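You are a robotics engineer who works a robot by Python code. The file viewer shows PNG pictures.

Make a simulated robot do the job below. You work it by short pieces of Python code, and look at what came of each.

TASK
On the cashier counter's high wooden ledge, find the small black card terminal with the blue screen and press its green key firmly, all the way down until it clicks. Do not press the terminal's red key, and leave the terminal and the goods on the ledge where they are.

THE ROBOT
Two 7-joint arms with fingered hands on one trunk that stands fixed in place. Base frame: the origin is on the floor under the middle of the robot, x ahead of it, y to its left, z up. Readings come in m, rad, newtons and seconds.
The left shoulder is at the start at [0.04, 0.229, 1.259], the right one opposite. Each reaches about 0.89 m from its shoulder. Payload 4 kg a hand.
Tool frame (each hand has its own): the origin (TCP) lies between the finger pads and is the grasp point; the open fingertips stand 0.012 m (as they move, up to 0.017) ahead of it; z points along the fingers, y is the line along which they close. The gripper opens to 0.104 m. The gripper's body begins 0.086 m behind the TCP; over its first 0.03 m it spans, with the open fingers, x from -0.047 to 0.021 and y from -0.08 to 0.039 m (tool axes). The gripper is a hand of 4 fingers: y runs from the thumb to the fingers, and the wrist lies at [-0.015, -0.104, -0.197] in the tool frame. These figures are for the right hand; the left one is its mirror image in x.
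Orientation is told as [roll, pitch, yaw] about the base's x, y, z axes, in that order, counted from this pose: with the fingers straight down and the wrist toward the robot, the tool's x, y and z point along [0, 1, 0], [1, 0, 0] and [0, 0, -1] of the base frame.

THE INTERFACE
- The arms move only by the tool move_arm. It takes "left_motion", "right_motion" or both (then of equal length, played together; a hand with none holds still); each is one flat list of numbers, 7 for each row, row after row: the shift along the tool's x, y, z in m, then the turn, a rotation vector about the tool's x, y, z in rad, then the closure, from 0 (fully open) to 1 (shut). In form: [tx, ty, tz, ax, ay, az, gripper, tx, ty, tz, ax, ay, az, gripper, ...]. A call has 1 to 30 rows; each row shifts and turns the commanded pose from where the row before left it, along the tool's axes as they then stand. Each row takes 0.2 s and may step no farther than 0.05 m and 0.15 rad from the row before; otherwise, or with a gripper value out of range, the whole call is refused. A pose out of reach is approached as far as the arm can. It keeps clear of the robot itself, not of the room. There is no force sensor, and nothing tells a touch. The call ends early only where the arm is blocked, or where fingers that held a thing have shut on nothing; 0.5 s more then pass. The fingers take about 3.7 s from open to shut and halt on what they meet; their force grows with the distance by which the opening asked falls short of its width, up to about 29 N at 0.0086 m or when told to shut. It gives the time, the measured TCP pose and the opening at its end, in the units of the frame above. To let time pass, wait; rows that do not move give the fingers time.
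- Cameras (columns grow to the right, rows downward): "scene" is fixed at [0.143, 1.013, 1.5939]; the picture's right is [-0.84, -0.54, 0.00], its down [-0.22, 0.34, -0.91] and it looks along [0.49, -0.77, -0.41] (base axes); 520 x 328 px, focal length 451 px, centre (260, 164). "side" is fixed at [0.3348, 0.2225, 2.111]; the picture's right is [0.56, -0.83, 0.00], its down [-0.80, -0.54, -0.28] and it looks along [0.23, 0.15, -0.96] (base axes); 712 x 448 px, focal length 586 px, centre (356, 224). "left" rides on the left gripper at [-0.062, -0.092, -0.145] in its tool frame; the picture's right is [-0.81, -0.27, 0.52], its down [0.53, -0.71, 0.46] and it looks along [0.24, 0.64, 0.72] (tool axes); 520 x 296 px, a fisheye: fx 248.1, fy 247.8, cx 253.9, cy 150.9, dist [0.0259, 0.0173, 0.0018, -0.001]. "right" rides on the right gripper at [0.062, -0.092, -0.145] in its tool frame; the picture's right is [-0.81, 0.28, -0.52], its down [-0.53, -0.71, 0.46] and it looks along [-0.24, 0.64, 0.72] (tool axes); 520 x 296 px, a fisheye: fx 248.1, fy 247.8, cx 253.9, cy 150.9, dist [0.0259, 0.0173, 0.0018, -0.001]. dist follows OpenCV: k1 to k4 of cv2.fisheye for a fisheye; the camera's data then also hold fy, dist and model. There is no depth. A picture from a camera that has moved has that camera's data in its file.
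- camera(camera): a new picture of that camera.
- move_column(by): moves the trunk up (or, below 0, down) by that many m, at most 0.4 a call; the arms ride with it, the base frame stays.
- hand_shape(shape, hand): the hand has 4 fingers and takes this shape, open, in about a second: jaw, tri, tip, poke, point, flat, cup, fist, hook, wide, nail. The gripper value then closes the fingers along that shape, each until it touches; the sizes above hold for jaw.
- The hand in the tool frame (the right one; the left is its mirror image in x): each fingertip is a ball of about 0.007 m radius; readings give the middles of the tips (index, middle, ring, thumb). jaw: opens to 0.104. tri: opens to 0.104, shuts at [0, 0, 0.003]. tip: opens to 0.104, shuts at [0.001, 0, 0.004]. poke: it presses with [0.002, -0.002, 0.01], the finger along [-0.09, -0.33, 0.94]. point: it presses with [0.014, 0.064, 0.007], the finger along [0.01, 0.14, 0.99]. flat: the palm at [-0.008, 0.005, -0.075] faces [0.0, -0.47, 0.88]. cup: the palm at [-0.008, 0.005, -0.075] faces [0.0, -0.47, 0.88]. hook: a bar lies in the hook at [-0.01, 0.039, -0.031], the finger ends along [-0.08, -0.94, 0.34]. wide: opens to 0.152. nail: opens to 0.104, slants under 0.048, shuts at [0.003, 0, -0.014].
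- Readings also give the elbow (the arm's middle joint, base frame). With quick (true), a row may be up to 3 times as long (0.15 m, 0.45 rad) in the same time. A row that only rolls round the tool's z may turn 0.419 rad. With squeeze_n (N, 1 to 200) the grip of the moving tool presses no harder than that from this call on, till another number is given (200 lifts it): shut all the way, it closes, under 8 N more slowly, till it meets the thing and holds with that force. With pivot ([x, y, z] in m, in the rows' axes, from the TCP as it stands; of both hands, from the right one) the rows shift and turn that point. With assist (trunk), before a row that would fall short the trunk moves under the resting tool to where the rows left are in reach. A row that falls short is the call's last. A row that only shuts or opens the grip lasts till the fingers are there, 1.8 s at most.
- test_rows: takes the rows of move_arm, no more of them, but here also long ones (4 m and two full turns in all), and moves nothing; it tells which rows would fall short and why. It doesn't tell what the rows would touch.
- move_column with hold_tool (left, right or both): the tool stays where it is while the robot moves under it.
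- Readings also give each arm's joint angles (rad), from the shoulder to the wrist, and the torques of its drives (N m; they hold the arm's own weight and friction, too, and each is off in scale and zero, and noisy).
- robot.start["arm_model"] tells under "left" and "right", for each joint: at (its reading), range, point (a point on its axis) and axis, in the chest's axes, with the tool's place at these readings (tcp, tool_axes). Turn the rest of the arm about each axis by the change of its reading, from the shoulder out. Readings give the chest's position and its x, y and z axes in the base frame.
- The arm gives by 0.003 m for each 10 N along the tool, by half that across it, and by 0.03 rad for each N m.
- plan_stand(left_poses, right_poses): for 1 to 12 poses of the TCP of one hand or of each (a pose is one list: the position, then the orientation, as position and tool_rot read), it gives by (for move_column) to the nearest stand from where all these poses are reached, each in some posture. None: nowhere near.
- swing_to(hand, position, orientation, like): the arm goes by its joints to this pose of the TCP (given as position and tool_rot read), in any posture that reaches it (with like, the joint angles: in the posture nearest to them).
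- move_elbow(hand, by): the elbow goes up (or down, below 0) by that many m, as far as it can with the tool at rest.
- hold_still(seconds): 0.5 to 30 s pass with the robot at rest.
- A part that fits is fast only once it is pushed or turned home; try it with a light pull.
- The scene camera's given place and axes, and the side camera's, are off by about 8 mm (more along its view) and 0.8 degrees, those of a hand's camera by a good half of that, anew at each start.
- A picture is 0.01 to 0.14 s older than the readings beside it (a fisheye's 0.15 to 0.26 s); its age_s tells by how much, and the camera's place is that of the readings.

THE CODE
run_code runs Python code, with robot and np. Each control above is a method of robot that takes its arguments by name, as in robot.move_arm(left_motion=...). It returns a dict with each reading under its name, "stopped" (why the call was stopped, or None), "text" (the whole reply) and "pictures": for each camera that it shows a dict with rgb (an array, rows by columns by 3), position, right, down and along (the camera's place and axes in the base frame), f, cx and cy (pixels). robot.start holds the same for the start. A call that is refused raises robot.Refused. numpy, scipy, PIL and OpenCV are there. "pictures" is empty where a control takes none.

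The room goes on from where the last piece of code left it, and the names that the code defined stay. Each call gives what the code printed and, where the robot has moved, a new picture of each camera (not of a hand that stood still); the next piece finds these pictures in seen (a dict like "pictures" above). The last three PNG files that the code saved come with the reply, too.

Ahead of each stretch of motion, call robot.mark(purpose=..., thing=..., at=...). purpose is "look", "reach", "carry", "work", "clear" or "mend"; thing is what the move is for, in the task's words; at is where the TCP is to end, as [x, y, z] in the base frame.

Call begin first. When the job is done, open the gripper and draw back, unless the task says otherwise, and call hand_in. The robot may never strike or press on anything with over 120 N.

Request:
begin()

```text
The code runs in /workdir/runs/start0.
t: 0.0
left_position: [0.3533, 0.4168, 1.3517]
left_tool_rot: [0.005, -0.001, -0.003]
left_opening: 0.1036
left_shape: jaw
left_fingertips: [[-0.0057, 0.058, 0.0026], [0.0115, 0.0583, 0.0039], [0.0277, 0.0602, 0.0001], [-0.0002, -0.0601, 0.0021]]
left_joint angles: [0.607, 1.892, 0.195, 2.019, 1.918, -1.555, 0.483]
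left_joint torques: [2.65, 10.3, 6.46, -3.49, -0.34, 0.63, -0.1]
left_elbow: [-0.0004, 0.5535, 1.369]
right_position: [0.4528, 0.0181, 1.4185]
right_tool_rot: [-0.001, -0.001, -0.001]
right_opening: 0.1036
right_shape: jaw
right_fingertips: [[0.006, 0.058, 0.003], [-0.0113, 0.0586, 0.0038], [-0.0279, 0.0597, -0.0002], [0.0002, -0.0589, 0.0018]]
right_joint angles: [2.443, 0.265, -1.534, 1.538, -1.367, 1.67, -1.854]
right_joint torques: [11.73, 2.04, 8.54, -4.38, -0.6, -0.34, -0.02]
right_elbow: [0.2593, -0.2896, 1.5211]
trunk travel left (down, up): [-0.463, 0.044]
chest position: [0.0166, 0.0013, 1.2582]
chest axes: [[0.9999, 0.0003, -0.0133], [-0.0003, 1.0, 0.0], [0.0133, 0.0, 0.9999]]
at 0 s; pictures: scene, right, left, side
```

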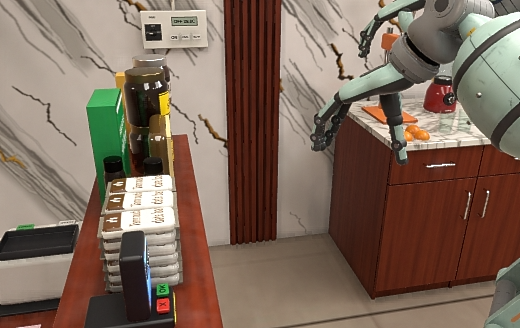

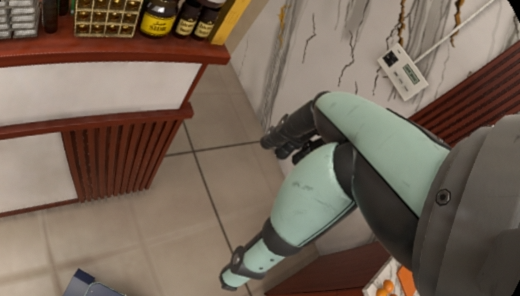

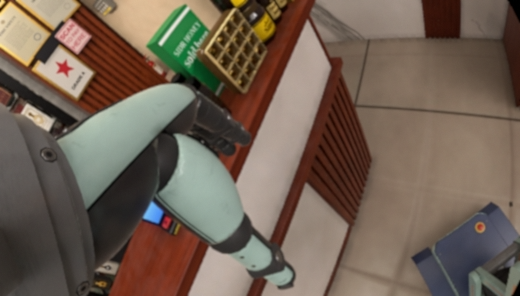

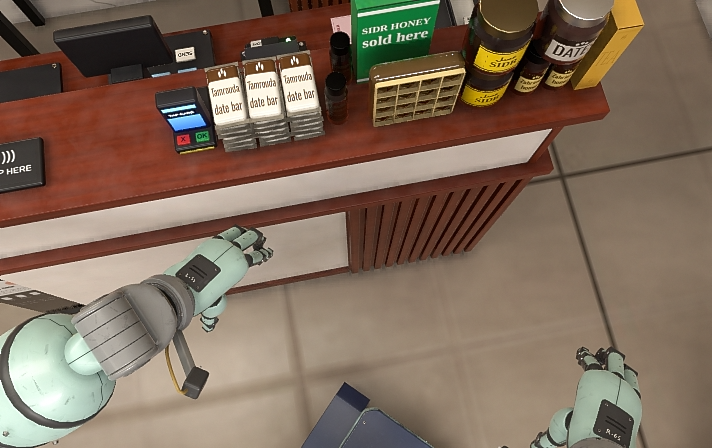

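```python
from PIL import Image
S=robot.start
print(S.keys())
P=S['pictures']
for k,p in P.items():
    print(k,{a:b for a,b in p.items() if a!='rgb'})
def crop(p,box,s,name):
    im=Image.fromarray(np.asarray(p['rgb']).astype(np.uint8)).crop(box)
    im=im.resize((im.width*s,im.height*s),Image.BICUBIC); im.save(name)
crop(P['side'],(140,70,250,170),9,'a.png')
crop(P['scene'],(80,218,220,328),8,'b.png')
crop(P['left'],(120,180,220,260),9,'c.png')
print(S['arm_model'])
```

```text
dict_keys(['stopped', 'text', 't', 'left_position', 'left_tool_rot', 'left_opening', 'left_shape', 'left_fingertips', 'left_joint angles', 'left_joint torques', 'left_elbow', 'right_position', 'right_tool_rot', 'right_opening', 'right_shape', 'right_fingertips', 'right_joint angles', 'right_joint torques', 'right_elbow', 'trunk travel left (down, up)', 'chest position', 'chest axes', 'pictures', 'arm_model'])
scene {'position': array([0.143 , 1.013 , 1.5939]), 'right': array([-0.8441, -0.5361,  0.    ]), 'down': array([-0.2179,  0.3431, -0.9137]), 'along': array([ 0.4899, -0.7713, -0.4064]), 'f': 450.6, 'cx': 260.0, 'cy': 164.0, 'age_s': 0.045}
right {'position': array([0.3617, 0.0794, 1.5628]), 'right': array([ 0.2739, -0.8106,  0.5175]), 'down': array([-0.7142, -0.5318, -0.455 ]), 'along': array([ 0.6441, -0.245 , -0.7247]), 'f': 248.1, 'cx': 253.9, 'cy': 150.9, 'fy': 247.8, 'dist': array([ 0.0259,  0.0173,  0.0018, -0.001 ]), 'model': 'fisheye', 'age_s': 0.241}
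left {'position': array([0.2608, 0.3536, 1.4953]), 'right': array([-0.2772, -0.8071, -0.5213]), 'down': array([-0.7106,  0.5374, -0.4541]), 'along': array([ 0.6467,  0.2445, -0.7225]), 'f': 248.1, 'cx': 253.9, 'cy': 150.9, 'fy': 247.8, 'dist': array([ 0.0259,  0.0173,  0.0018, -0.001 ]), 'model': 'fisheye', 'age_s': 0.189}
side {'position': array([0.3348, 0.2225, 2.111 ]), 'right': array([ 0.5565, -0.8308,  0.    ]), 'down': array([-0.7988, -0.535 , -0.2751]), 'along': array([ 0.2286,  0.1531, -0.9614]), 'f': 586.1, 'cx': 356.0, 'cy': 224.0, 'age_s': 0.076}
{'left': {'at': [0.60703, 1.89194, 0.196, 2.02004, 1.91847, -1.55526, 0.48346], 'range': [[-1.15192, 2.96706], [-0.40143, 2.56563], [-2.56563, 2.56563], [0.03491, 2.51327], [-2.86234, 2.86234], [-2.00713, 2.00713], [-3.00197, 3.00197]], 'point': [[0.0233, 0.1579, 0.0007], [0.0233, 0.2288, 0.0007], [0.0043, 0.3269, 0.0273], [-0.0189, 0.5539, 0.1111], [0.056, 0.5319, 0.1819], [0.2066, 0.4316, 0.2972], [0.2408, 0.4317, 0.2542]], 'axis': [[0.0, -1.0, 0.0], [0.8137, 0.0, 0.5812], [0.1834, -0.9489, -0.2569], [0.6995, 0.3096, -0.6441], [-0.7019, 0.4675, -0.5375], [-0.365, -0.884, -0.2922], [-0.6226, -0.0016, 0.7825]], 'slides': [False, False, False, False, False, False, False], 'tcp': [0.3162, 0.4171, 0.1027], 'tool_axes': [[0.0013, 1.0, 0.0032], [0.9997, -0.0014, 0.0263], [0.0263, 0.0031, -0.9996]]}, 'right': {'at': [2.44381, 0.26477, -1.53484, 1.53833, -1.36712, 1.66941, -1.85337], 'range': [[-1.15192, 2.96706], [-0.40143, 2.56563], [-2.56563, 2.56563], [0.03491, 2.51327], [-2.86234, 2.86234], [-2.00713, 2.00713], [-3.00197, 3.00197]], 'point': [[0.0233, -0.158, 0.0007], [0.0233, -0.229, 0.0007], [0.0863, -0.256, 0.078], [0.2377, -0.2897, 0.2652], [0.272, -0.2022, 0.3128], [0.3057, 0.0028, 0.3664], [0.34, 0.0027, 0.3233]],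 'axis': [[0.0, -1.0, 0.0], [0.7747, 0.0, -0.6323], [0.6103, -0.2616, 0.7477], [-0.7802, -0.0347, 0.6246], [0.1573, 0.9555, 0.2494], [-0.7508, 0.2798, -0.5984], [0.6229, -0.0014, -0.7823]], 'slides': [False, False, False, False, False, False, False], 'tcp': [0.4154, 0.0175, 0.172], 'tool_axes': [[0.0017, 1.0, -0.0005], [0.9996, -0.0016, 0.0267], [0.0267, -0.0005, -0.9996]]}}
at 0 s; pictures: a.png, b.png, c.png
```

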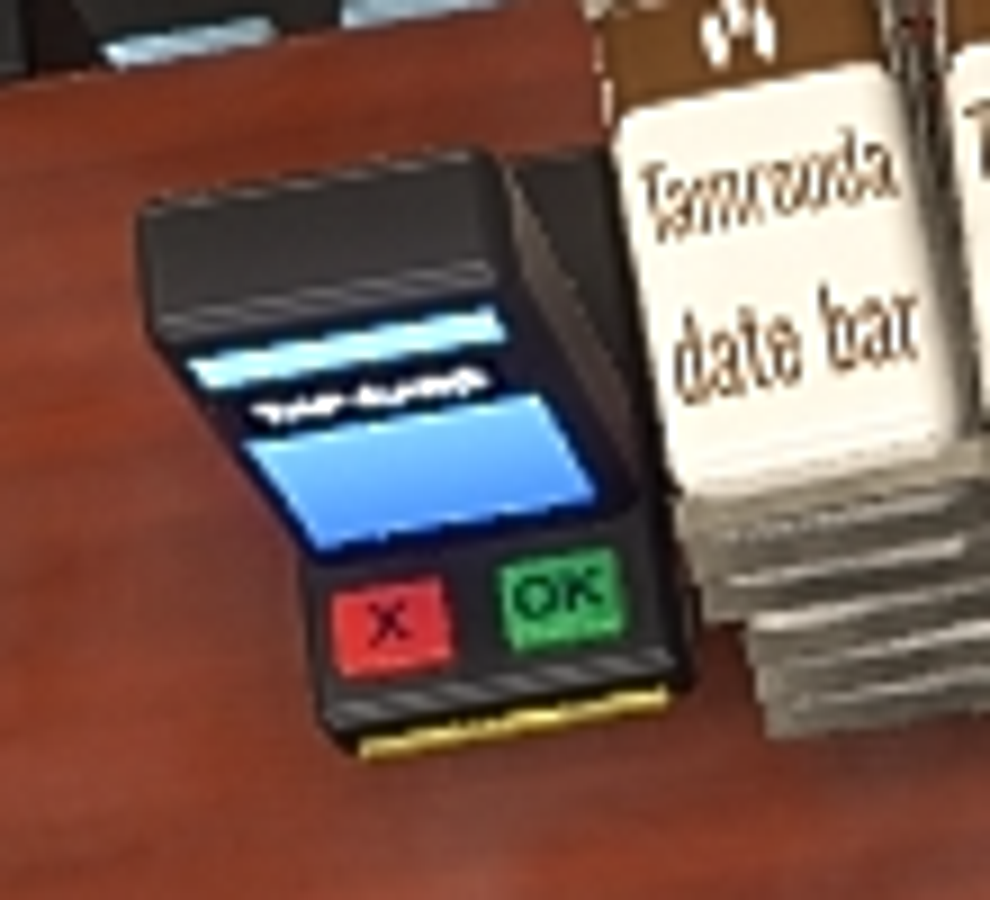

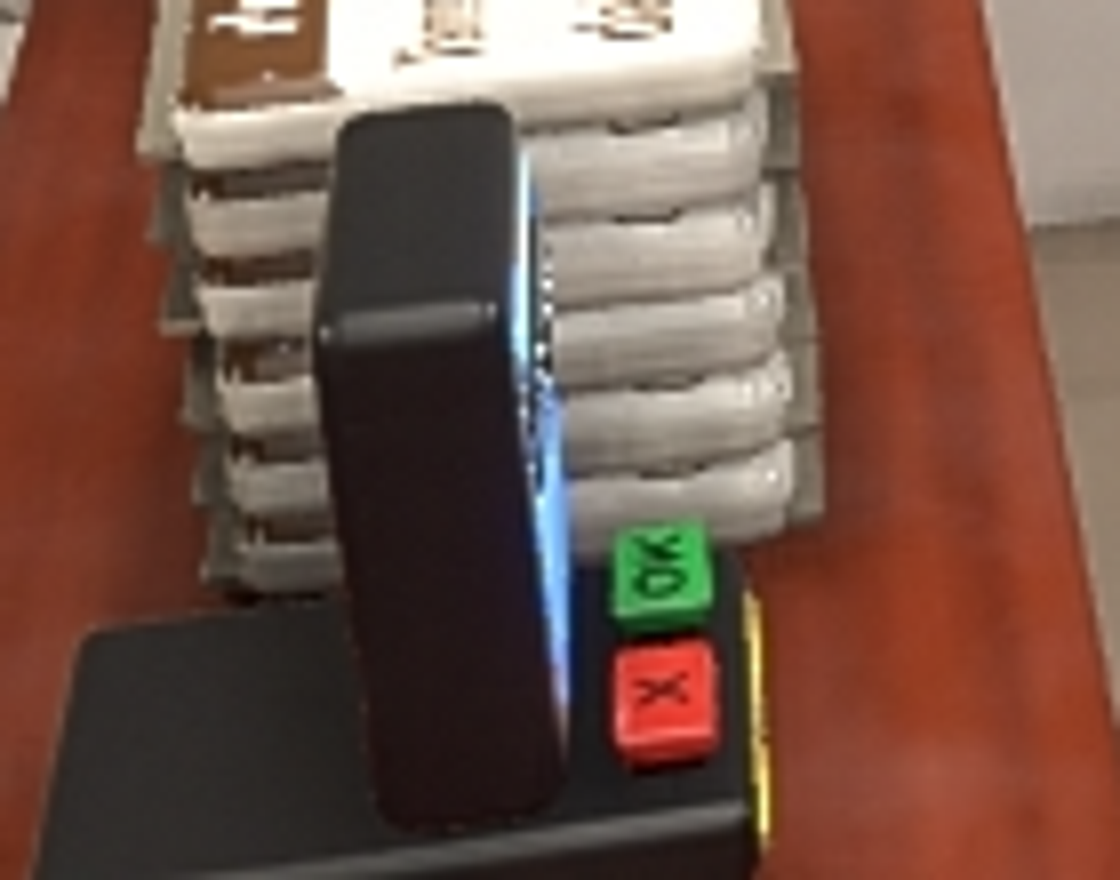

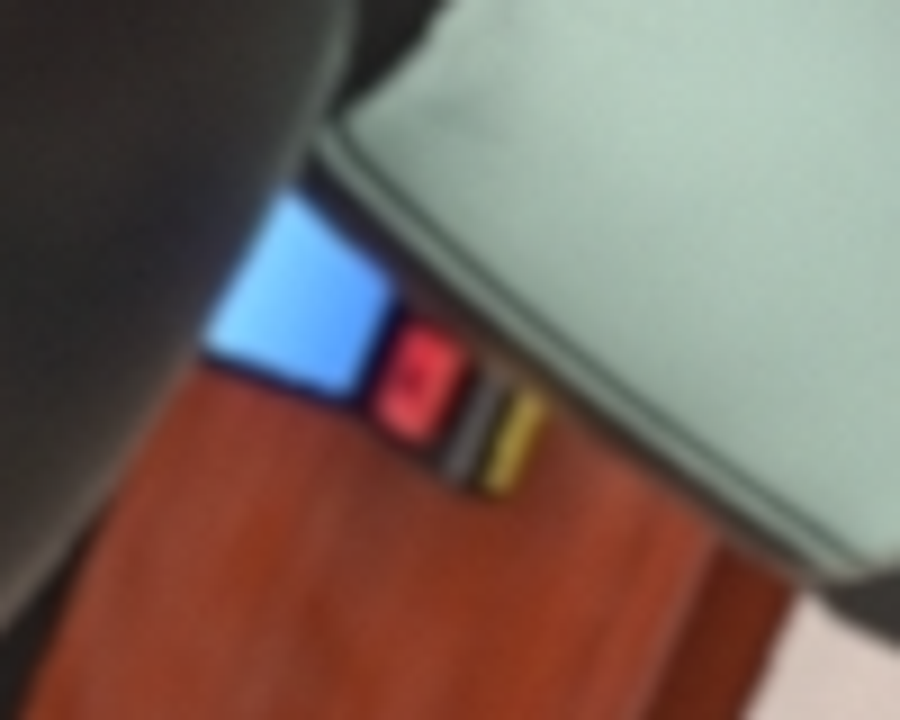

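```python
import cv2
from scipy.spatial.transform import Rotation as Rot
def ray(p,u,v):
    if p.get('model')=='fisheye':
        K=np.array([[p['f'],0,p['cx']],[0,p['fy'],p['cy']],[0,0,1.]])
        x,y=cv2.fisheye.undistortPoints(np.array([[[u,v]]],float),K,np.array(p['dist'],float))[0,0]
    else:
        x,y=(u-p['cx'])/p['f'],(v-p['cy'])/p['f']
    d=x*np.array(p['right'])+y*np.array(p['down'])+np.array(p['along'])
    return np.array(p['position']),d/np.linalg.norm(d)
def proj(p,X):
    d=np.array(X)-p['position']; c=np.array([d@p['right'],d@p['down'],d@p['along']])
    if p.get('model')=='fisheye':
        r=np.hypot(c[0],c[1]); th=np.arctan2(r,c[2]); k=p['dist']
        td=th*(1+k[0]*th**2+k[1]*th**4+k[2]*th**6+k[3]*th**8)
        return np.array([p['cx']+p['f']*td*c[0]/r,p['cy']+p['fy']*td*c[1]/r])
    return np.array([p['cx']+p['f']*c[0]/c[2],p['cy']+p['f']*c[1]/c[2]])
def tri(rs):
    A=np.zeros((3,3));b=np.zeros(3)
    for o,d in rs:
        M=np.eye(3)-np.outer(d,d);A+=M;b+=M@o
    X=np.linalg.solve(A,b)
    return X,[round(float(np.linalg.norm(np.cross(X-o,d))),4) for o,d in rs]
sd=lambda u,v: ray(P['side'],140+u/9,70+v/9)
sc=lambda u,v: ray(P['scene'],80+u/8,218+v/8)
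lf=lambda u,v: ray(P['left'],120+u/9,180+v/9)
np.set_printoptions(precision=4,suppress=True)
print('green',tri([sd(560,595),sc(660,568)]))
print('red',tri([sd(390,622),sc(663,688)]), tri([sd(390,622),sc(663,688),lf(412,380)]))
print('scr top front L',tri([sd(160,330),sc(500,315)]))
print('scr top front R',tri([sd(495,270),sc(505,108)]))
print('scr top back L',tri([sd(140,210),sc(325,330)]))
print('scr top back R',tri([sd(485,152),sc(345,120)]))
print('yellow L',tri([sd(362,750),sc(765,835)]),tri([sd(362,750),sc(765,835),lf(492,490)]))
print('yellow R',tri([sd(668,697),sc(750,595)]))
print('bar top front L',tri([sd(675,480),sc(752,50)]))
print('blue bottom L',tri([sd(318,550),sc(565,720)]),tri([sd(318,550),sc(565,720),lf(350,397)]))
B0=np.array([[0,1,0],[1,0,0],[0,0,-1.]]).T
def Rof(rpy): return Rot.from_euler('xyz',rpy).as_matrix()@B0
for h in('left','right'):
    R=Rof(S[h+'_tool_rot'])
    for f in S[h+'_fingertips']:
        X=np.array(S[h+'_position'])+R@np.array(f)
        print(h,X,proj(P['scene'],X),proj(P['side'],X),proj(P[h],X))
from PIL import ImageDraw
def crop(p,box,s,name,pts=()):
    im=Image.fromarray(np.asarray(p['rgb']).astype(np.uint8)).crop(box)
    im=im.resize((im.width*s,im.height*s),Image.BICUBIC)
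    d=ImageDraw.Draw(im)
    for X in pts:
        u,v=(proj(p,X)-np.array(box[:2]))*s
        d.line([u-6,v,u+6,v],fill=(255,0,255));d.line([u,v-6,u,v+6],fill=(255,0,255))
    im.save(name)
def tips(r,h='left'):
    return [np.array(r[h+'_position'])+Rof(r[h+'_tool_rot'])@np.array(f) for f in r[h+'_fingertips']]
T=tips(S)+tips(S,'right')
crop(P['scene'],(290,10,450,180),6,'a.png',T)
crop(P['side'],(170,210,300,340),7,'b.png',T)
crop(P['left'],(170,90,320,296),5,'c.png',T[:4])
```

```text
green (array([0.5297, 0.6696, 1.1883]), [0.0089, 0.0089])
red (array([0.5072, 0.6923, 1.1894]), [0.0089, 0.0089]) (array([0.509 , 0.6907, 1.1864]), [0.0098, 0.0085, 0.0031])
scr top front L (array([0.5107, 0.7141, 1.2758]), [0.01, 0.01])
scr top front R (array([0.5522, 0.6726, 1.2758]), [0.01, 0.01])
scr top back L (array([0.5276, 0.7315, 1.2768]), [0.009, 0.009])
scr top back R (array([0.5705, 0.689 , 1.2756]), [0.0089, 0.0089])
yellow L (array([0.4875, 0.6918, 1.1676]), [0.0087, 0.0087]) (array([0.4885, 0.6907, 1.1647]), [0.0097, 0.0081, 0.0025])
yellow R (array([0.5291, 0.6494, 1.1682]), [0.0085, 0.0085])
bar top front L (array([0.5402, 0.627 , 1.2669]), [0.0097, 0.0097])
blue bottom L (array([0.5105, 0.7102, 1.1945]), [0.0086, 0.0086]) (array([0.5123, 0.7086, 1.1907]), [0.01, 0.0079, 0.0035])
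left [0.4113 0.4109 1.3491] [322.4142 137.1824] [270.2136 259.882 ] [240.4327 139.7863]
left [0.4116 0.4281 1.3479] [317.2818 141.2648] [260.082  252.8501] [225.9402 150.6798]
left [0.4136 0.4443 1.3518] [311.4623 141.882 ] [250.7201 244.428 ] [209.3382 156.7404]
left [0.2932 0.4168 1.3495] [397.3291 154.019 ] [212.2097 332.1048] [279.6696 274.9491]
right [0.5108 0.024  1.4156] [357.4964  50.1796] [583.0525 359.5406] [264.8002 139.3962]
right [0.5114 0.0067 1.4148] [360.0199  49.3806] [596.3751 367.6935] [279.905  149.8801]
right [ 0.5125 -0.0099  1.4188] [362.3528  46.5132] [611.1599 375.0545] [296.9502 156.7387]
right [0.3939 0.0184 1.4166] [410.5437  54.4218] [538.6381 452.2153] [225.9218 273.3536]
at 0 s; pictures: a.png, b.png, c.png
```

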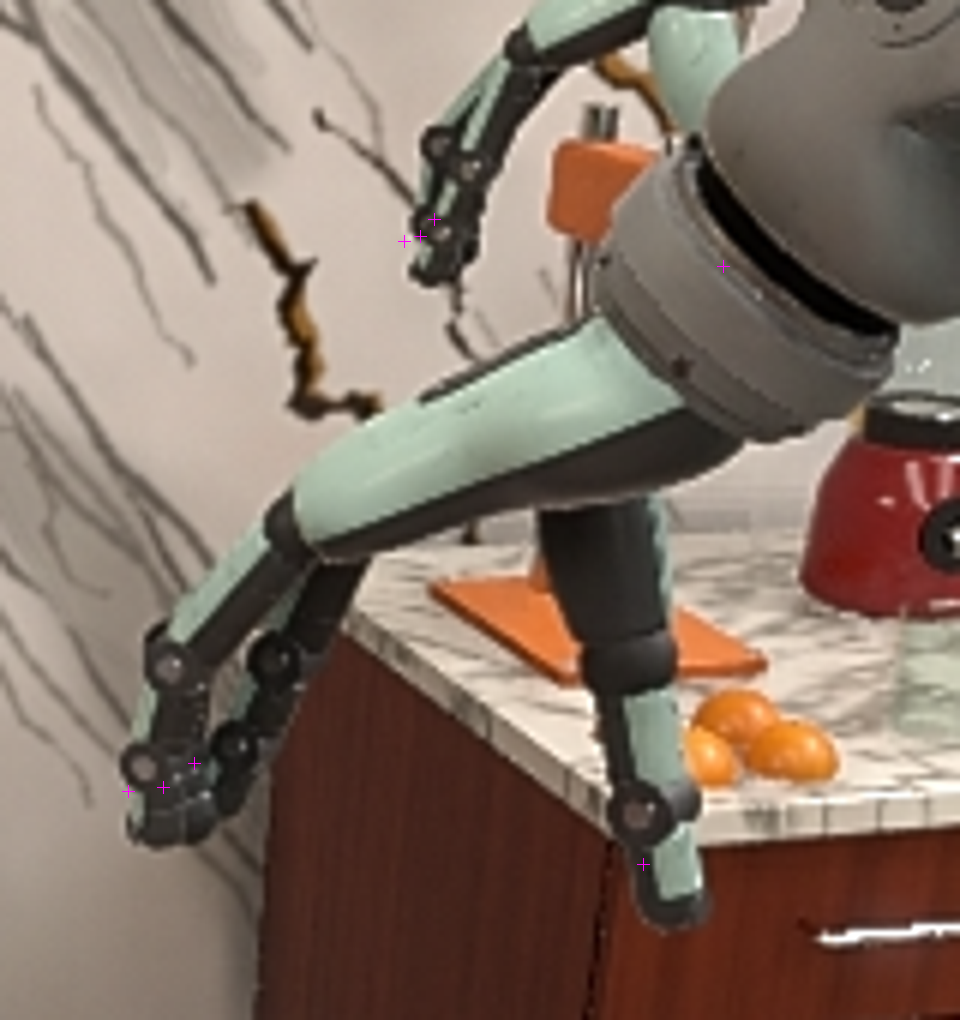

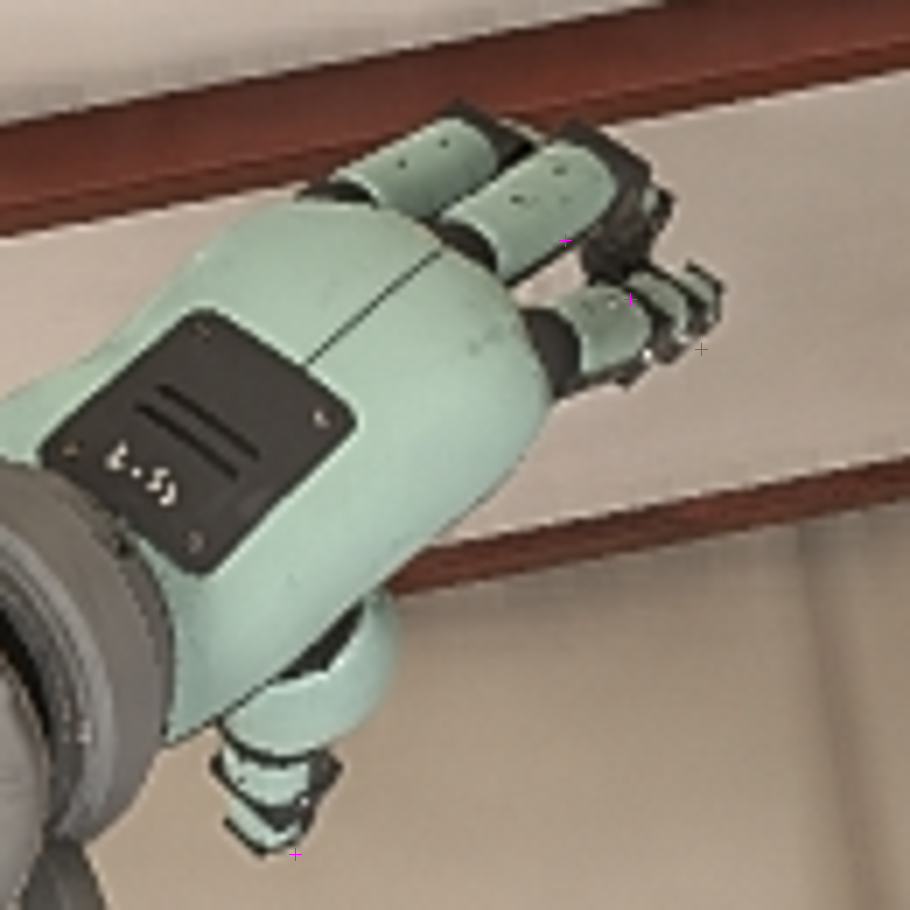

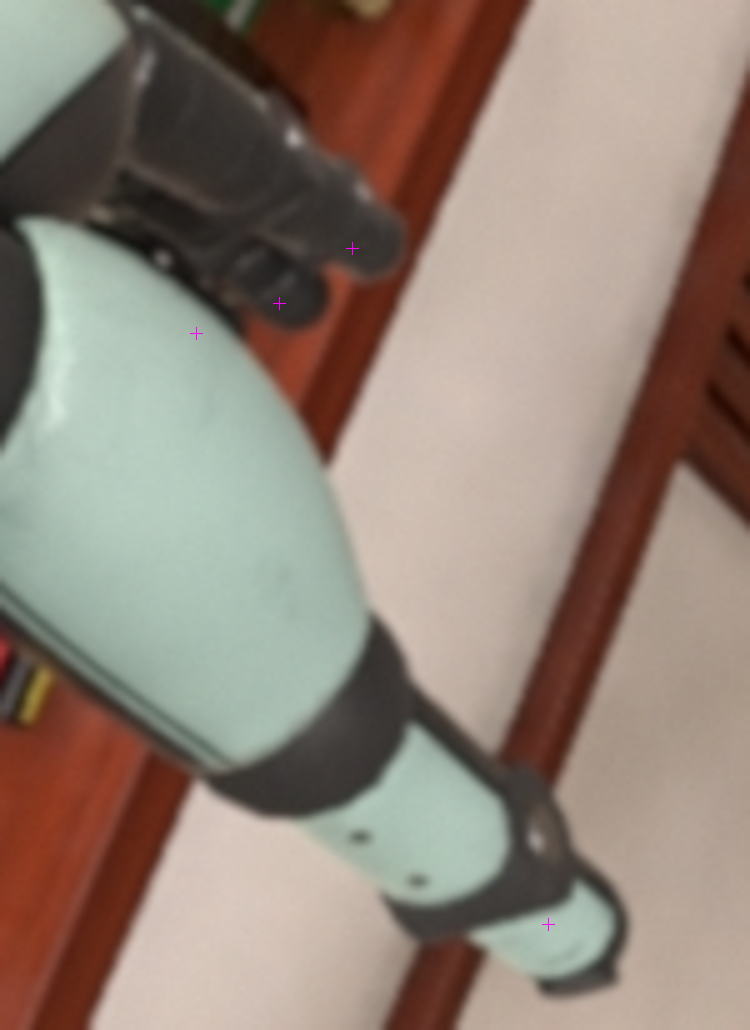

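```python
from scipy.optimize import least_squares
def adj(p,x):
    q=dict(p); C=np.array([p['right'],p['down'],p['along']]).T
    C2=C@Rot.from_rotvec(x[3:]).as_matrix()
    q['position']=np.array(p['position'])+C@x[:3]; q['right'],q['down'],q['along']=C2.T
    return q
SD=lambda u,v:('side',P['side'],np.array([140+u/9,70+v/9]))
SC=lambda u,v:('scene',P['scene'],np.array([80+u/8,218+v/8]))
LF=lambda u,v:('left',P['left'],np.array([120+u/9,180+v/9]))
feat={'green':[SD(560,595),SC(660,568)],'red':[SD(390,622),SC(663,688),LF(412,380)],
 'sFL':[SD(160,330),SC(500,315)],'sFR':[SD(495,270),SC(505,108)],
 'yL':[SD(362,750),SC(765,835),LF(492,490)],'yR':[SD(668,697),SC(750,595)],
 'bar':[SD(675,480),SC(752,50)],'blueBL':[SD(318,550),SC(565,720),LF(350,397)]}
known=[('scene',P['scene'],np.array([290+672/6,10+893/6]),T[3],0.8),
 ('scene',P['scene'],np.array([290+157/6,10+820/6]),T[2],1.0),
 ('scene',P['scene'],np.array([290+222/6,10+792/6]),T[0],1.0),
 ('scene',P['scene'],np.array([290+428/6,10+268/6]),T[4],1.0),
 ('side',P['side'],np.array([170+272/7,210+820/7]),T[3],1.2),
 ('side',P['side'],np.array([170+685/7,210+310/7]),T[0],1.5),
 ('left',P['left'],np.array([170+365/5,90+243/5]),T[0],1.0),
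 ('left',P['left'],np.array([170+291/5,90+294/5]),T[1],1.0)]
cams=['scene','side','left']
def bundle():
    names=list(feat)
    x0=np.concatenate([np.zeros(18)]+[tri([ray(p,*uv) for c,p,uv in feat[n]])[0] for n in names])
    def res(x):
        r=[]; cx={c:x[6*i:6*i+6] for i,c in enumerate(cams)}
        for c in cams:
            k=0.55 if c=='left' else 1
            r+=list(cx[c][:3]/(np.array([.005,.005,.008])*k))+list(cx[c][3:]/(0.009*k))
        for i,n in enumerate(names):
            for c,p,uv in feat[n]:
                r+=list((proj(adj(p,cx[c]),x[18+3*i:21+3*i])-uv)/(0.5 if n in('green','red') else 1.2))
        for c,p,uv,X,s in known: r+=list((proj(adj(p,cx[c]),X)-uv)/s)
        return np.array(r)
    o=least_squares(res,x0,x_scale=0.01); cov=np.linalg.inv(o.jac.T@o.jac)
    print('cost',o.cost,len(o.fun),'sd green',np.sqrt(np.diag(cov))[18:21])
    CX={c:o.x[6*i:6*i+6] for i,c in enumerate(cams)}; F={n:o.x[18+3*i:21+3*i] for i,n in enumerate(names)}
    for k,v in {**CX,**F}.items(): print(k,v)
    return CX,F
CX,F=bundle()
t=F['yL']-F['yR']+F['sFL']-F['sFR']; yaw=np.arctan2(-t[0],t[1]); print('yaw',yaw)
n=np.array([np.cos(yaw),np.sin(yaw),0]); l=np.array([-n[1],n[0],0]); up=np.array([0,0,1.])
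for k,v in F.items(): print(k,np.array([n,l,up])@(v-F['green']))
def rows(p0,R0,poses,g=0):
    out=[]
    for p,R in poses:
        out+=list(R0.T@(p-p0))+list(Rot.from_matrix(R0.T@R).as_rotvec())+[g]; p0,R0=p,R
    return [float(a) for a in out]
def line(p0,R0,p1,R1,N):
    w=Rot.from_matrix(R0.T@R1).as_rotvec(); o=[]
    for i in range(1,N+1):
        s=i/N; s=s*s*(3-2*s); o.append((p0+s*(p1-p0),R0@Rot.from_rotvec(s*w).as_matrix()))
    return o
tipL=np.array([-0.014,0.064,0.007])
R1=Rof([0,0,yaw]); p0=np.array(S['left_position']); R0=Rof(S['left_tool_rot'])
ph=F['green']-0.012*n+0.06*up-R1@tipL; pp=F['green']-0.008*up-R1@tipL
print(ph,pp)
print(robot.test_rows(left_motion=rows(p0,R0,line(p0,R0,ph,R1,12)+line(ph,R1,pp,R1,5)))['text'])
```

```text
cost 3.7022455283292954 72 sd green [0.0022 0.0021 0.0025]
scene [-0.0038 -0.0024 -0.0033  0.0058 -0.0051 -0.0039]
side [ 0.0009  0.0027  0.0056 -0.0055  0.0016 -0.0045]
left [-0.0018  0.0014  0.0009  0.0009 -0.0015  0.001 ]
green [0.5313 0.6659 1.1869]
red [0.5088 0.6885 1.1876]
sFL [0.5119 0.7108 1.2742]
sFR [0.5534 0.6697 1.275 ]
yL [0.4885 0.6881 1.166 ]
yR [0.5308 0.6456 1.167 ]
bar [0.5416 0.6237 1.2666]
blueBL [0.5121 0.7065 1.1921]
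yaw 0.7860081064170046
green [0. 0. 0.]
red [0.0001 0.0319 0.0007]
sFL [0.018  0.0454 0.0874]
sFR [ 0.0183 -0.013   0.0882]
yL [-0.0145  0.0459 -0.0209]
yR [-0.0148 -0.014  -0.0199]
bar [-0.0226 -0.0372  0.0797]
blueBL [0.0151 0.0422 0.0052]
[0.4677 0.6221 1.2539] [0.4761 0.6305 1.1859]
every row is in reach
left fingertips at the last pose, as now bent (base frame): [[0.518, 0.668, 1.183], [0.507, 0.681, 1.182], [0.495, 0.693, 1.186], [0.431, 0.589, 1.184]]
at 0 s; pictures: scene, side
```

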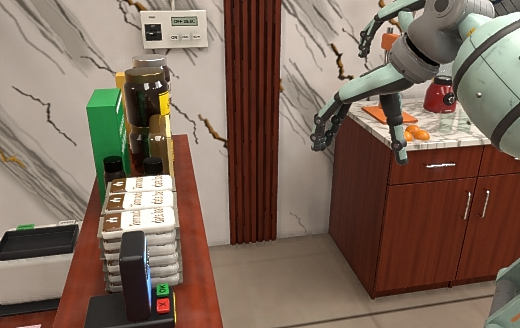

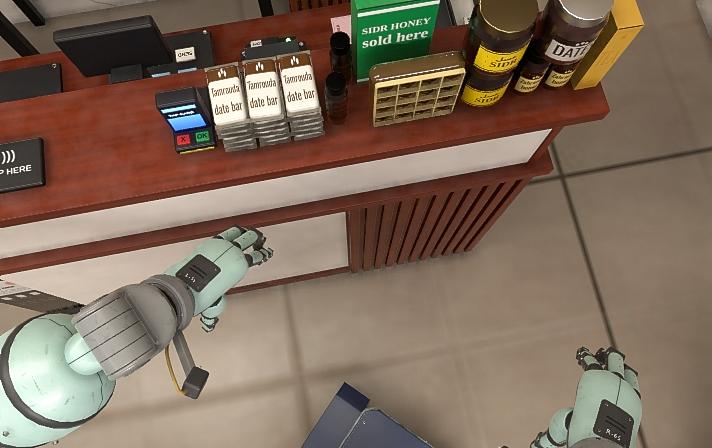

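```python
G=F['green'].copy()
ph=G-0.016*n+0.045*up-R1@tipL
robot.mark(purpose='reach',thing="the card terminal's green key",at=[float(a) for a in ph])
r0=robot.hand_shape(shape='point',hand='left'); print(r0['text'])
p0=np.array(r0['left_position']); R0=Rof(r0['left_tool_rot'])
a=p0+R0@tipL; c=ph+R1@tipL; b=c-0.075*n+0.075*up
w=Rot.from_matrix(R0.T@R1).as_rotvec(); poses=[]; N=14
for i in range(1,N+1):
    s=i/N; s=s*s*(3-2*s); q=min(1,i/(N-2)); q=q*q*(3-2*q)
    R=R0@Rot.from_rotvec(q*w).as_matrix(); X=(1-s)**2*a+2*s*(1-s)*b+s*s*c
    poses.append((X-R@tipL,R))
m=rows(p0,R0,poses)
tr=robot.test_rows(left_motion=m); print(tr['text'])
if 'every row is in reach' in tr['text']:
    r1=robot.move_arm(left_motion=m); print(r1['text'])
    print([np.array([n,l,up])@(X-G) for X in tips(r1)])
```

```text
t: 1.6
left_position: [0.3536, 0.4168, 1.3517]
left_tool_rot: [0.005, 0.001, -0.003]
left_opening: 0.0
left_shape: point
left_fingertips: [[-0.0139, 0.067, 0.0], [0.0093, -0.0081, -0.0522], [0.0253, -0.0102, -0.0599], [-0.0186, 0.034, -0.0266]]
left_joint angles: [0.604, 1.894, 0.197, 2.019, 1.918, -1.553, 0.482]
left_joint torques: [2.58, 9.8, 6.6, -3.59, -0.28, 0.59, -0.12]
left_elbow: [-0.0004, 0.5535, 1.369]
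right_position: [0.4542, 0.0179, 1.4185]
right_tool_rot: [-0.003, -0.001, -0.001]
right_opening: 0.1036
right_shape: jaw
right_fingertips: [[0.006, 0.058, 0.003], [-0.0113, 0.0586, 0.0038], [-0.0279, 0.0597, -0.0002], [0.0002, -0.0589, 0.0018]]
right_joint angles: [2.443, 0.265, -1.536, 1.541, -1.367, 1.67, -1.852]
right_joint torques: [11.61, 1.95, 8.4, -4.36, -0.64, -0.31, -0.01]
right_elbow: [0.2593, -0.2896, 1.5211]
trunk travel left (down, up): [-0.463, 0.044]
chest position: [0.0166, 0.0013, 1.2582]
chest axes: [[0.9999, 0.0003, -0.0133], [-0.0003, 1.0, 0.0], [0.0133, 0.0, 0.9999]]
every row is in reach
left fingertips at the last pose, as now bent (base frame): [[0.519, 0.658, 1.24], [0.449, 0.621, 1.291], [0.437, 0.631, 1.299], [0.499, 0.631, 1.266]]
t: 5.4
left_position: [0.4612, 0.6194, 1.2389]
left_tool_rot: [-0.001, 0.001, 0.786]
left_opening: 0.096
left_shape: point
left_fingertips: [[-0.0143, 0.0615, -0.0007], [0.01, -0.0071, -0.0574], [0.0248, -0.0106, -0.0623], [-0.0176, 0.0303, -0.0274]]
left_joint angles: [0.19, 1.89, 0.031, 1.655, 1.414, -1.333, 0.892]
left_joint torques: [7.02, 14.77, 8.52, -2.03, -0.58, 0.35, -0.06]
left_elbow: [0.0471, 0.5561, 1.3728]
right_position: [0.4545, 0.0176, 1.4187]
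right_tool_rot: [-0.003, -0.001, -0.001]
right_opening: 0.1036
right_shape: jaw
right_fingertips: [[0.006, 0.058, 0.003], [-0.0113, 0.0586, 0.0038], [-0.0279, 0.0597, -0.0002], [0.0002, -0.0589, 0.0018]]
right_joint angles: [2.443, 0.267, -1.534, 1.541, -1.367, 1.67, -1.854]
right_joint torques: [11.4, 1.87, 8.69, -4.38, -0.56, -0.26, -0.04]
right_elbow: [0.2593, -0.2896, 1.5211]
left joints allow a turn about the tool's z of: [1.92, -2.094]
trunk travel left (down, up): [-0.463, 0.044]
chest position: [0.0169, 0.0013, 1.2582]
chest axes: [[0.9999, 0.0002, -0.0135], [-0.0002, 1.0, -0.0001], [0.0135, 0.0001, 0.9999]]
[array([-0.0209,  0.0024,  0.0527]), array([-0.0895,  0.0268,  0.1094]), array([-0.093 ,  0.0416,  0.1143]), array([-0.0521, -0.0009,  0.0794])]
at 5 s; pictures: scene, left, side
```

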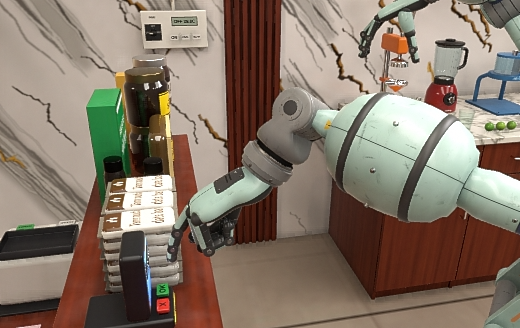

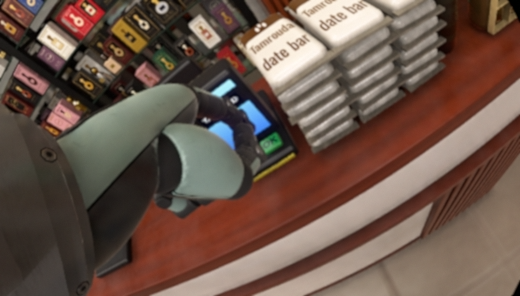

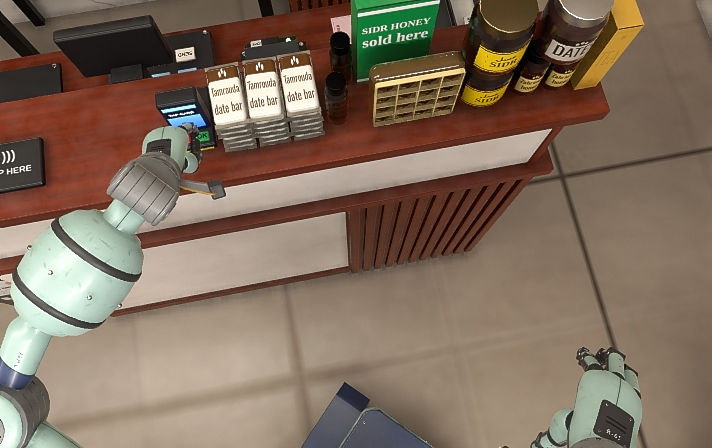

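```python
P1=dict(seen); T1=tips(r1)
pts=[T1[0],T1[3]]+list(F.values())
crop(adj(P1['scene'],CX['scene']),(110,208,230,328),8,'a.png',pts)
crop(adj(P1['left'],CX['left']),(200,60,320,190),8,'b.png',pts)
crop(adj(P1['side'],CX['side']),(140,70,250,180),9,'c.png',pts)
def blob(p,box,col):
    a=np.asarray(p['rgb']).astype(float)[box[1]:box[3],box[0]:box[2]]
    m=(a[...,1]-np.maximum(a[...,0],a[...,2])>30) if col=='g' else ((a[...,0]>170)&(a[...,1]<100))
    ys,xs=np.nonzero(m); h=cv2.convexHull(np.c_[xs,ys].astype(np.int32)); M=cv2.moments(h)
    return np.array([M['m10']/M['m00']+box[0]+.5,M['m01']/M['m00']+box[1]+.5]),len(xs)
print(blob(P1['left'],(250,125,295,165),'g'),proj(adj(P1['left'],CX['left']),G))
print(blob(P['side'],(190,125,215,148),'g'),feat['green'][0][2])
print(blob(P['scene'],(150,278,175,300),'g'),blob(P1['scene'],(150,278,175,300),'g'),feat['green'][1][2])
```

```text
(array([271.454, 143.51 ]), 255) [270.3392 140.7697]
(array([202.8028, 136.7125]), 126) [202.2222 136.1111]
(array([162.9743, 289.6768]), 156) (array([162.9964, 289.7038]), 155) [162.5 289. ]
at 5 s; pictures: a.png, b.png, c.png
```

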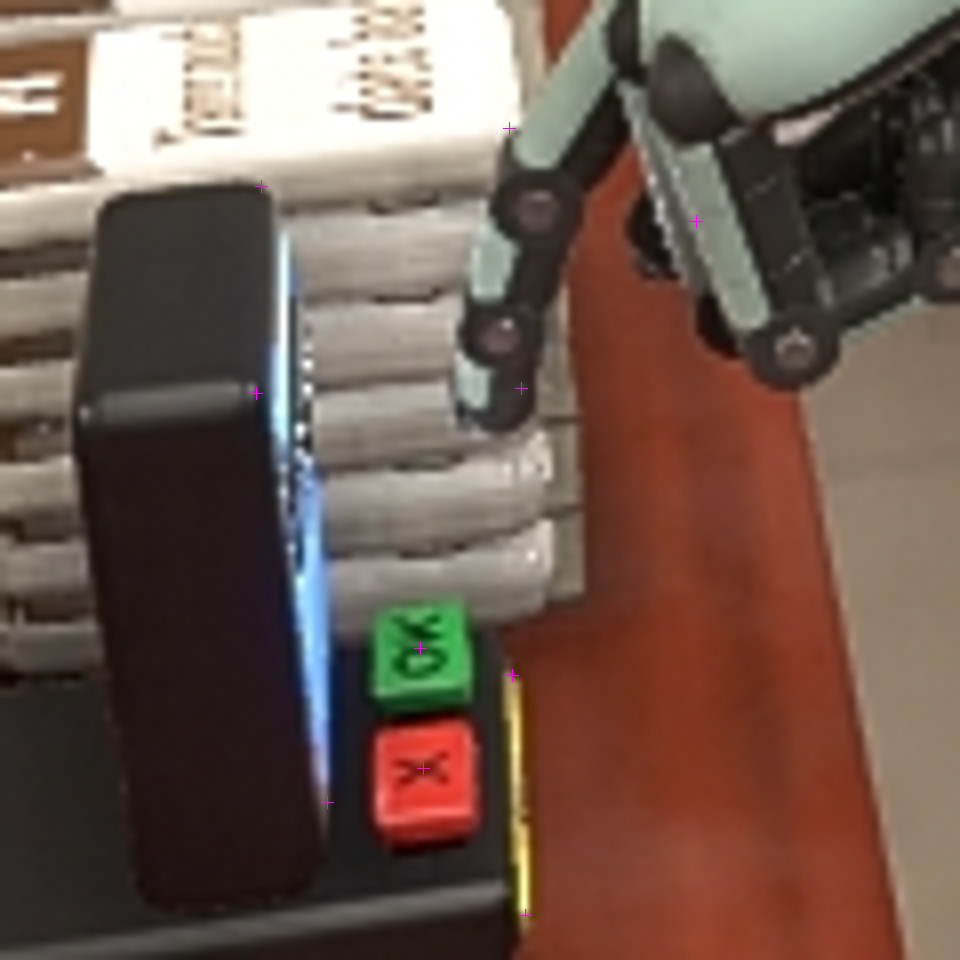

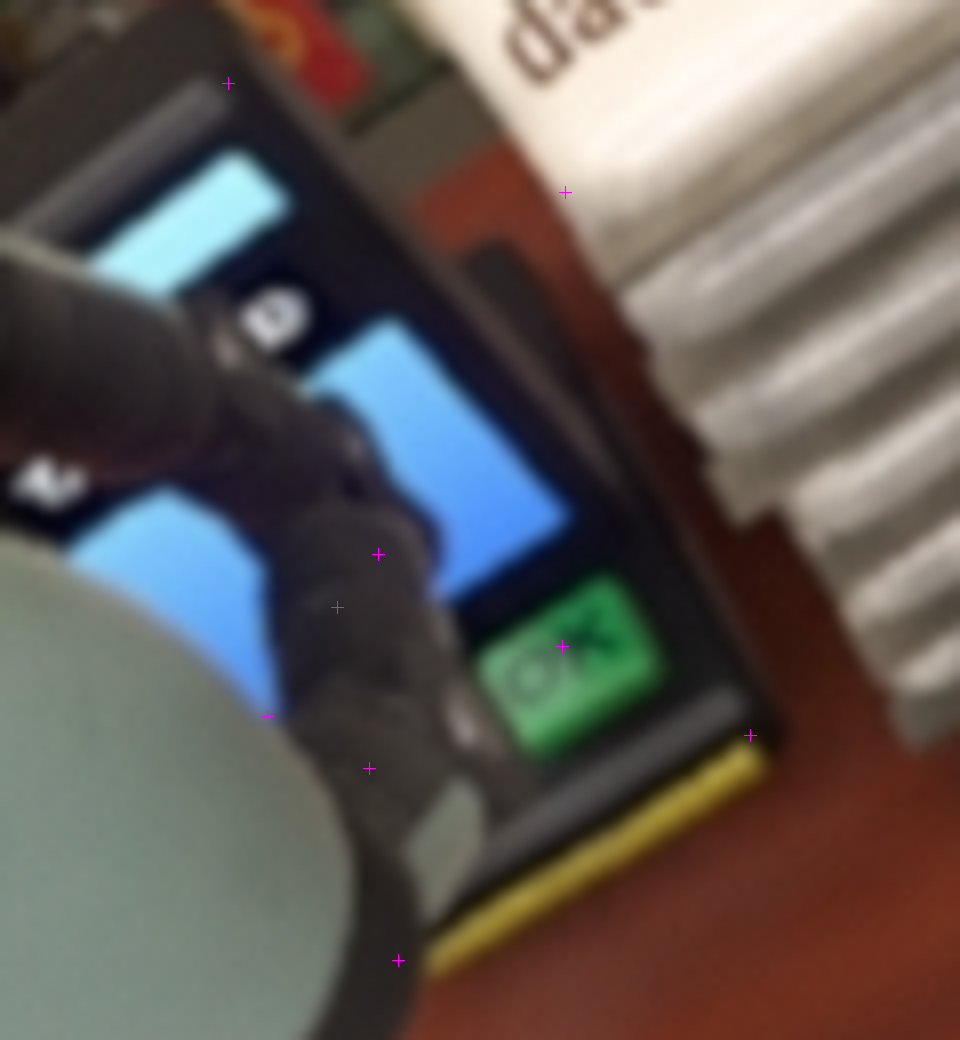

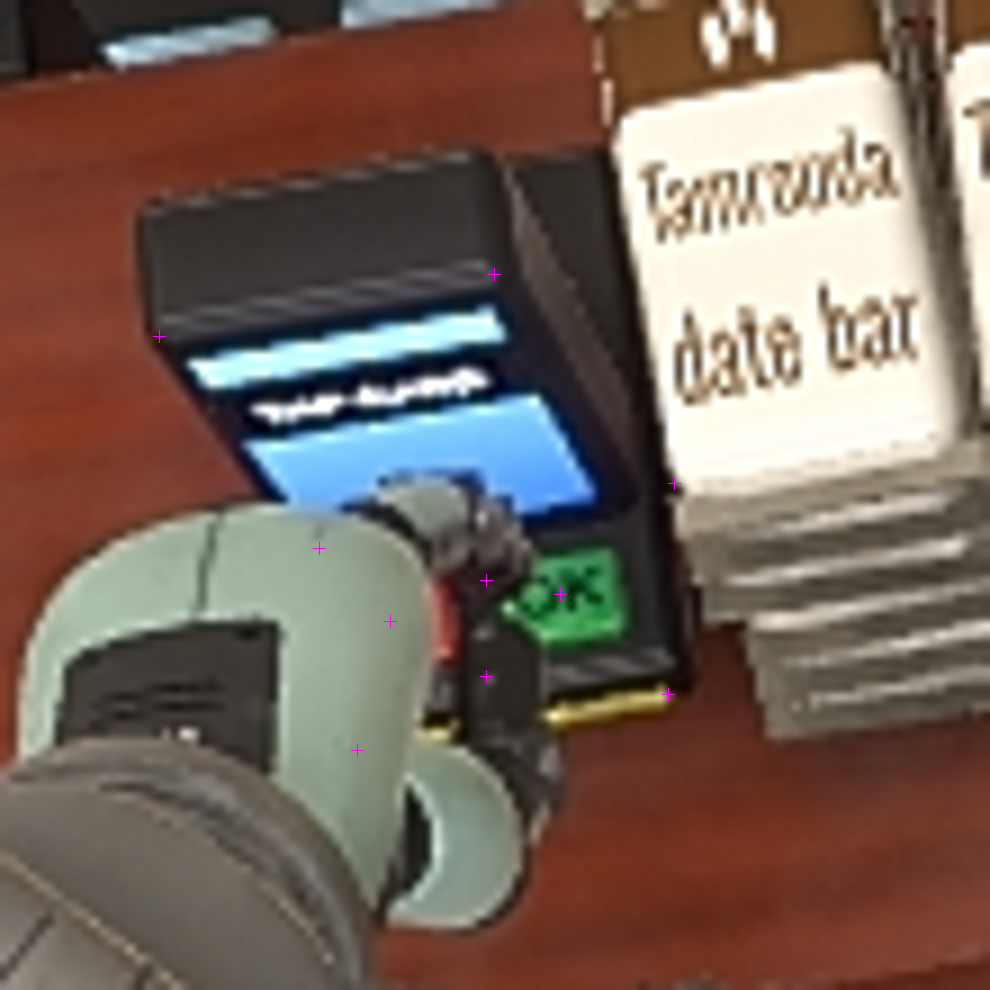

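```python
L1=lambda u,v:('left',P1['left'],np.array([200+u/8,60+v/8]))
C1=lambda u,v:('scene',P1['scene'],np.array([110+u/8,208+v/8]))
feat['green'].append(L1(566,660)); feat['yR'].append(L1(758,755)); feat['sFR'].append(L1(222,95))
feat['blueBR']=[SD(597,497),L1(570,517)]; feat['blueTR']=[SD(538,396),L1(392,318)]
feat['tip']=[C1(493,395),SD(497,548),L1(395,545)]
CX,F=bundle(); G=F['green'].copy(); A=np.array([n,l,up])
for k,v in F.items(): print(k,A@(v-G))
p1=np.array(r1['left_position']); Rm=Rof(r1['left_tool_rot'])
print('tip seen in tool',Rm.T@(F['tip']-p1),'read',A@(T1[0]-G),'nominal',A@(p1+Rm@tipL-G))
c=robot.camera(camera='left'); print(c['text'])
a=np.asarray(c['pictures']['left']['rgb']).astype(float)[95:165,215:295]
Image.fromarray((255*np.clip(a/130,0,1)**0.8).astype(np.uint8)).resize((960,840),Image.BICUBIC).save('a.png')
```

```text
cost 5.341510858591839 92 sd green [0.0013 0.0016 0.0021]
scene [-0.0037 -0.0018 -0.0008  0.0061 -0.0041 -0.007 ]
side [ 0.0001  0.0019  0.0086 -0.0072  0.0017 -0.0061]
left [-0.002   0.0009  0.0011 -0.0004 -0.0006 -0.0017]
green [0.5298 0.6649 1.1866]
red [0.5074 0.6874 1.1875]
sFL [0.5105 0.7098 1.2737]
sFR [0.5515 0.6693 1.2751]
yL [0.4872 0.687  1.166 ]
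yR [0.5292 0.6442 1.1663]
bar [0.5403 0.623  1.2661]
blueBL [0.5107 0.7053 1.1919]
blueBR [0.5477 0.668  1.1936]
blueTR [0.546  0.6658 1.241 ]
tip [0.5183 0.6542 1.237 ]
green [0. 0. 0.]
red [0.0002 0.0318 0.001 ]
sFL [0.0182 0.0454 0.0871]
sFR [ 0.0185 -0.0123  0.0885]
yL [-0.0144  0.0457 -0.0206]
yR [-0.015  -0.0142 -0.0203]
bar [-0.0222 -0.037   0.0795]
blueBL [0.0151 0.0421 0.0053]
blueBR [ 0.0149 -0.0105  0.007 ]
blueTR [ 0.0122 -0.0108  0.0544]
tip [-0.0157  0.0006  0.0504]
tip seen in tool [-0.0158  0.065   0.0018] read [-0.0191  0.0021  0.053 ] nominal [-0.0166  0.0024  0.0453]
taken
at 5 s; pictures: a.png
```

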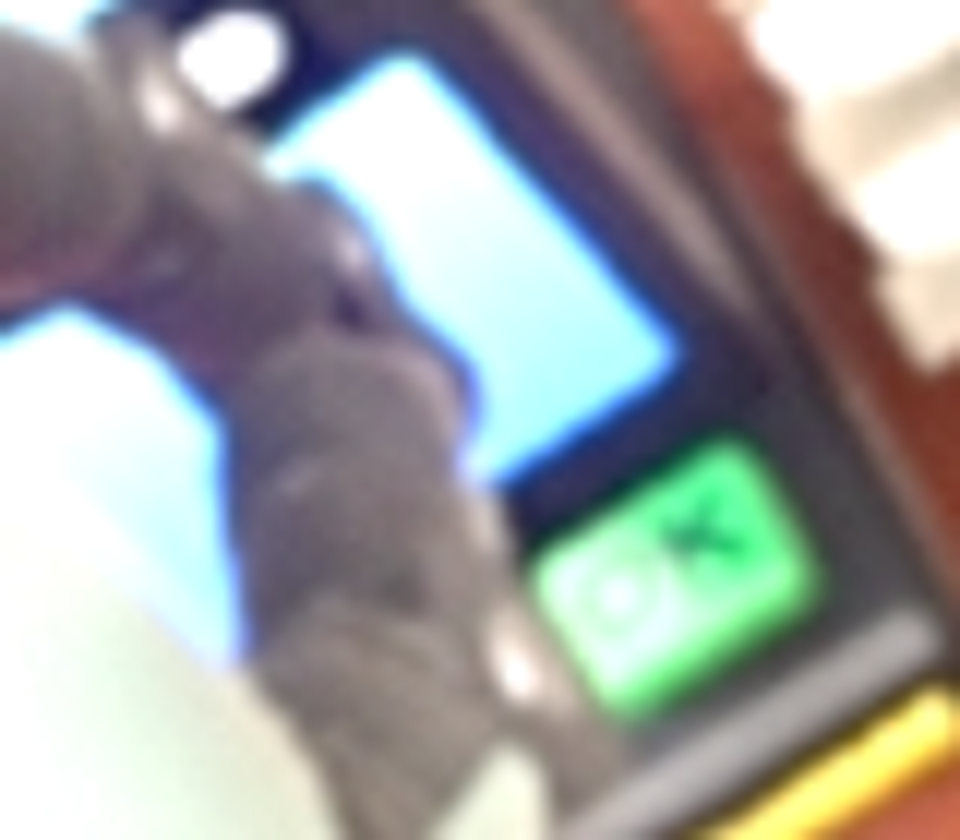

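```python
p2=ph+0.0155*n-0.001*l-0.040*up
poses=[];N=7
for i in range(1,N+1):
    s=i/N; s=s*s*(3-2*s); q=min(1,i/(N-2)); q=q*q*(3-2*q)
    poses.append((ph+q*(0.0155*n-0.001*l)-s*0.040*up,R1))
robot.mark(purpose='reach',thing="the card terminal's green key",at=[float(a) for a in p2])
r2=robot.move_arm(left_motion=rows(ph,R1,poses))
def rep(r,pc):
    print(r['stopped'],r['t'],'err',A@(np.array(r['left_position'])-pc),r['left_tool_rot'],r['left_fingertips'][0],r['left_joint torques'],'tip',A@(tips(r)[0]-G))
rep(r2,p2)
def views():
    Q={c:robot.camera(camera=c)['pictures'][c] for c in cams}
    crop(Q['scene'],(130,258,200,328),13,'a.png'); crop(Q['left'],(200,80,300,180),8,'b.png'); crop(Q['side'],(140,70,250,180),8,'c.png')
    return Q
P2=views()
```

```text
None 7.1 err [-0.0009  0.0016 -0.0007] [-0.001, 0.003, 0.786] [-0.0143, 0.0615, -0.0007] [7.28, 15.34, 9.1, -1.91, -0.58, 0.34, -0.04] tip [-0.0021  0.      0.0122]
at 7 s; pictures: scene, left, side, a.png, b.png, c.png
```

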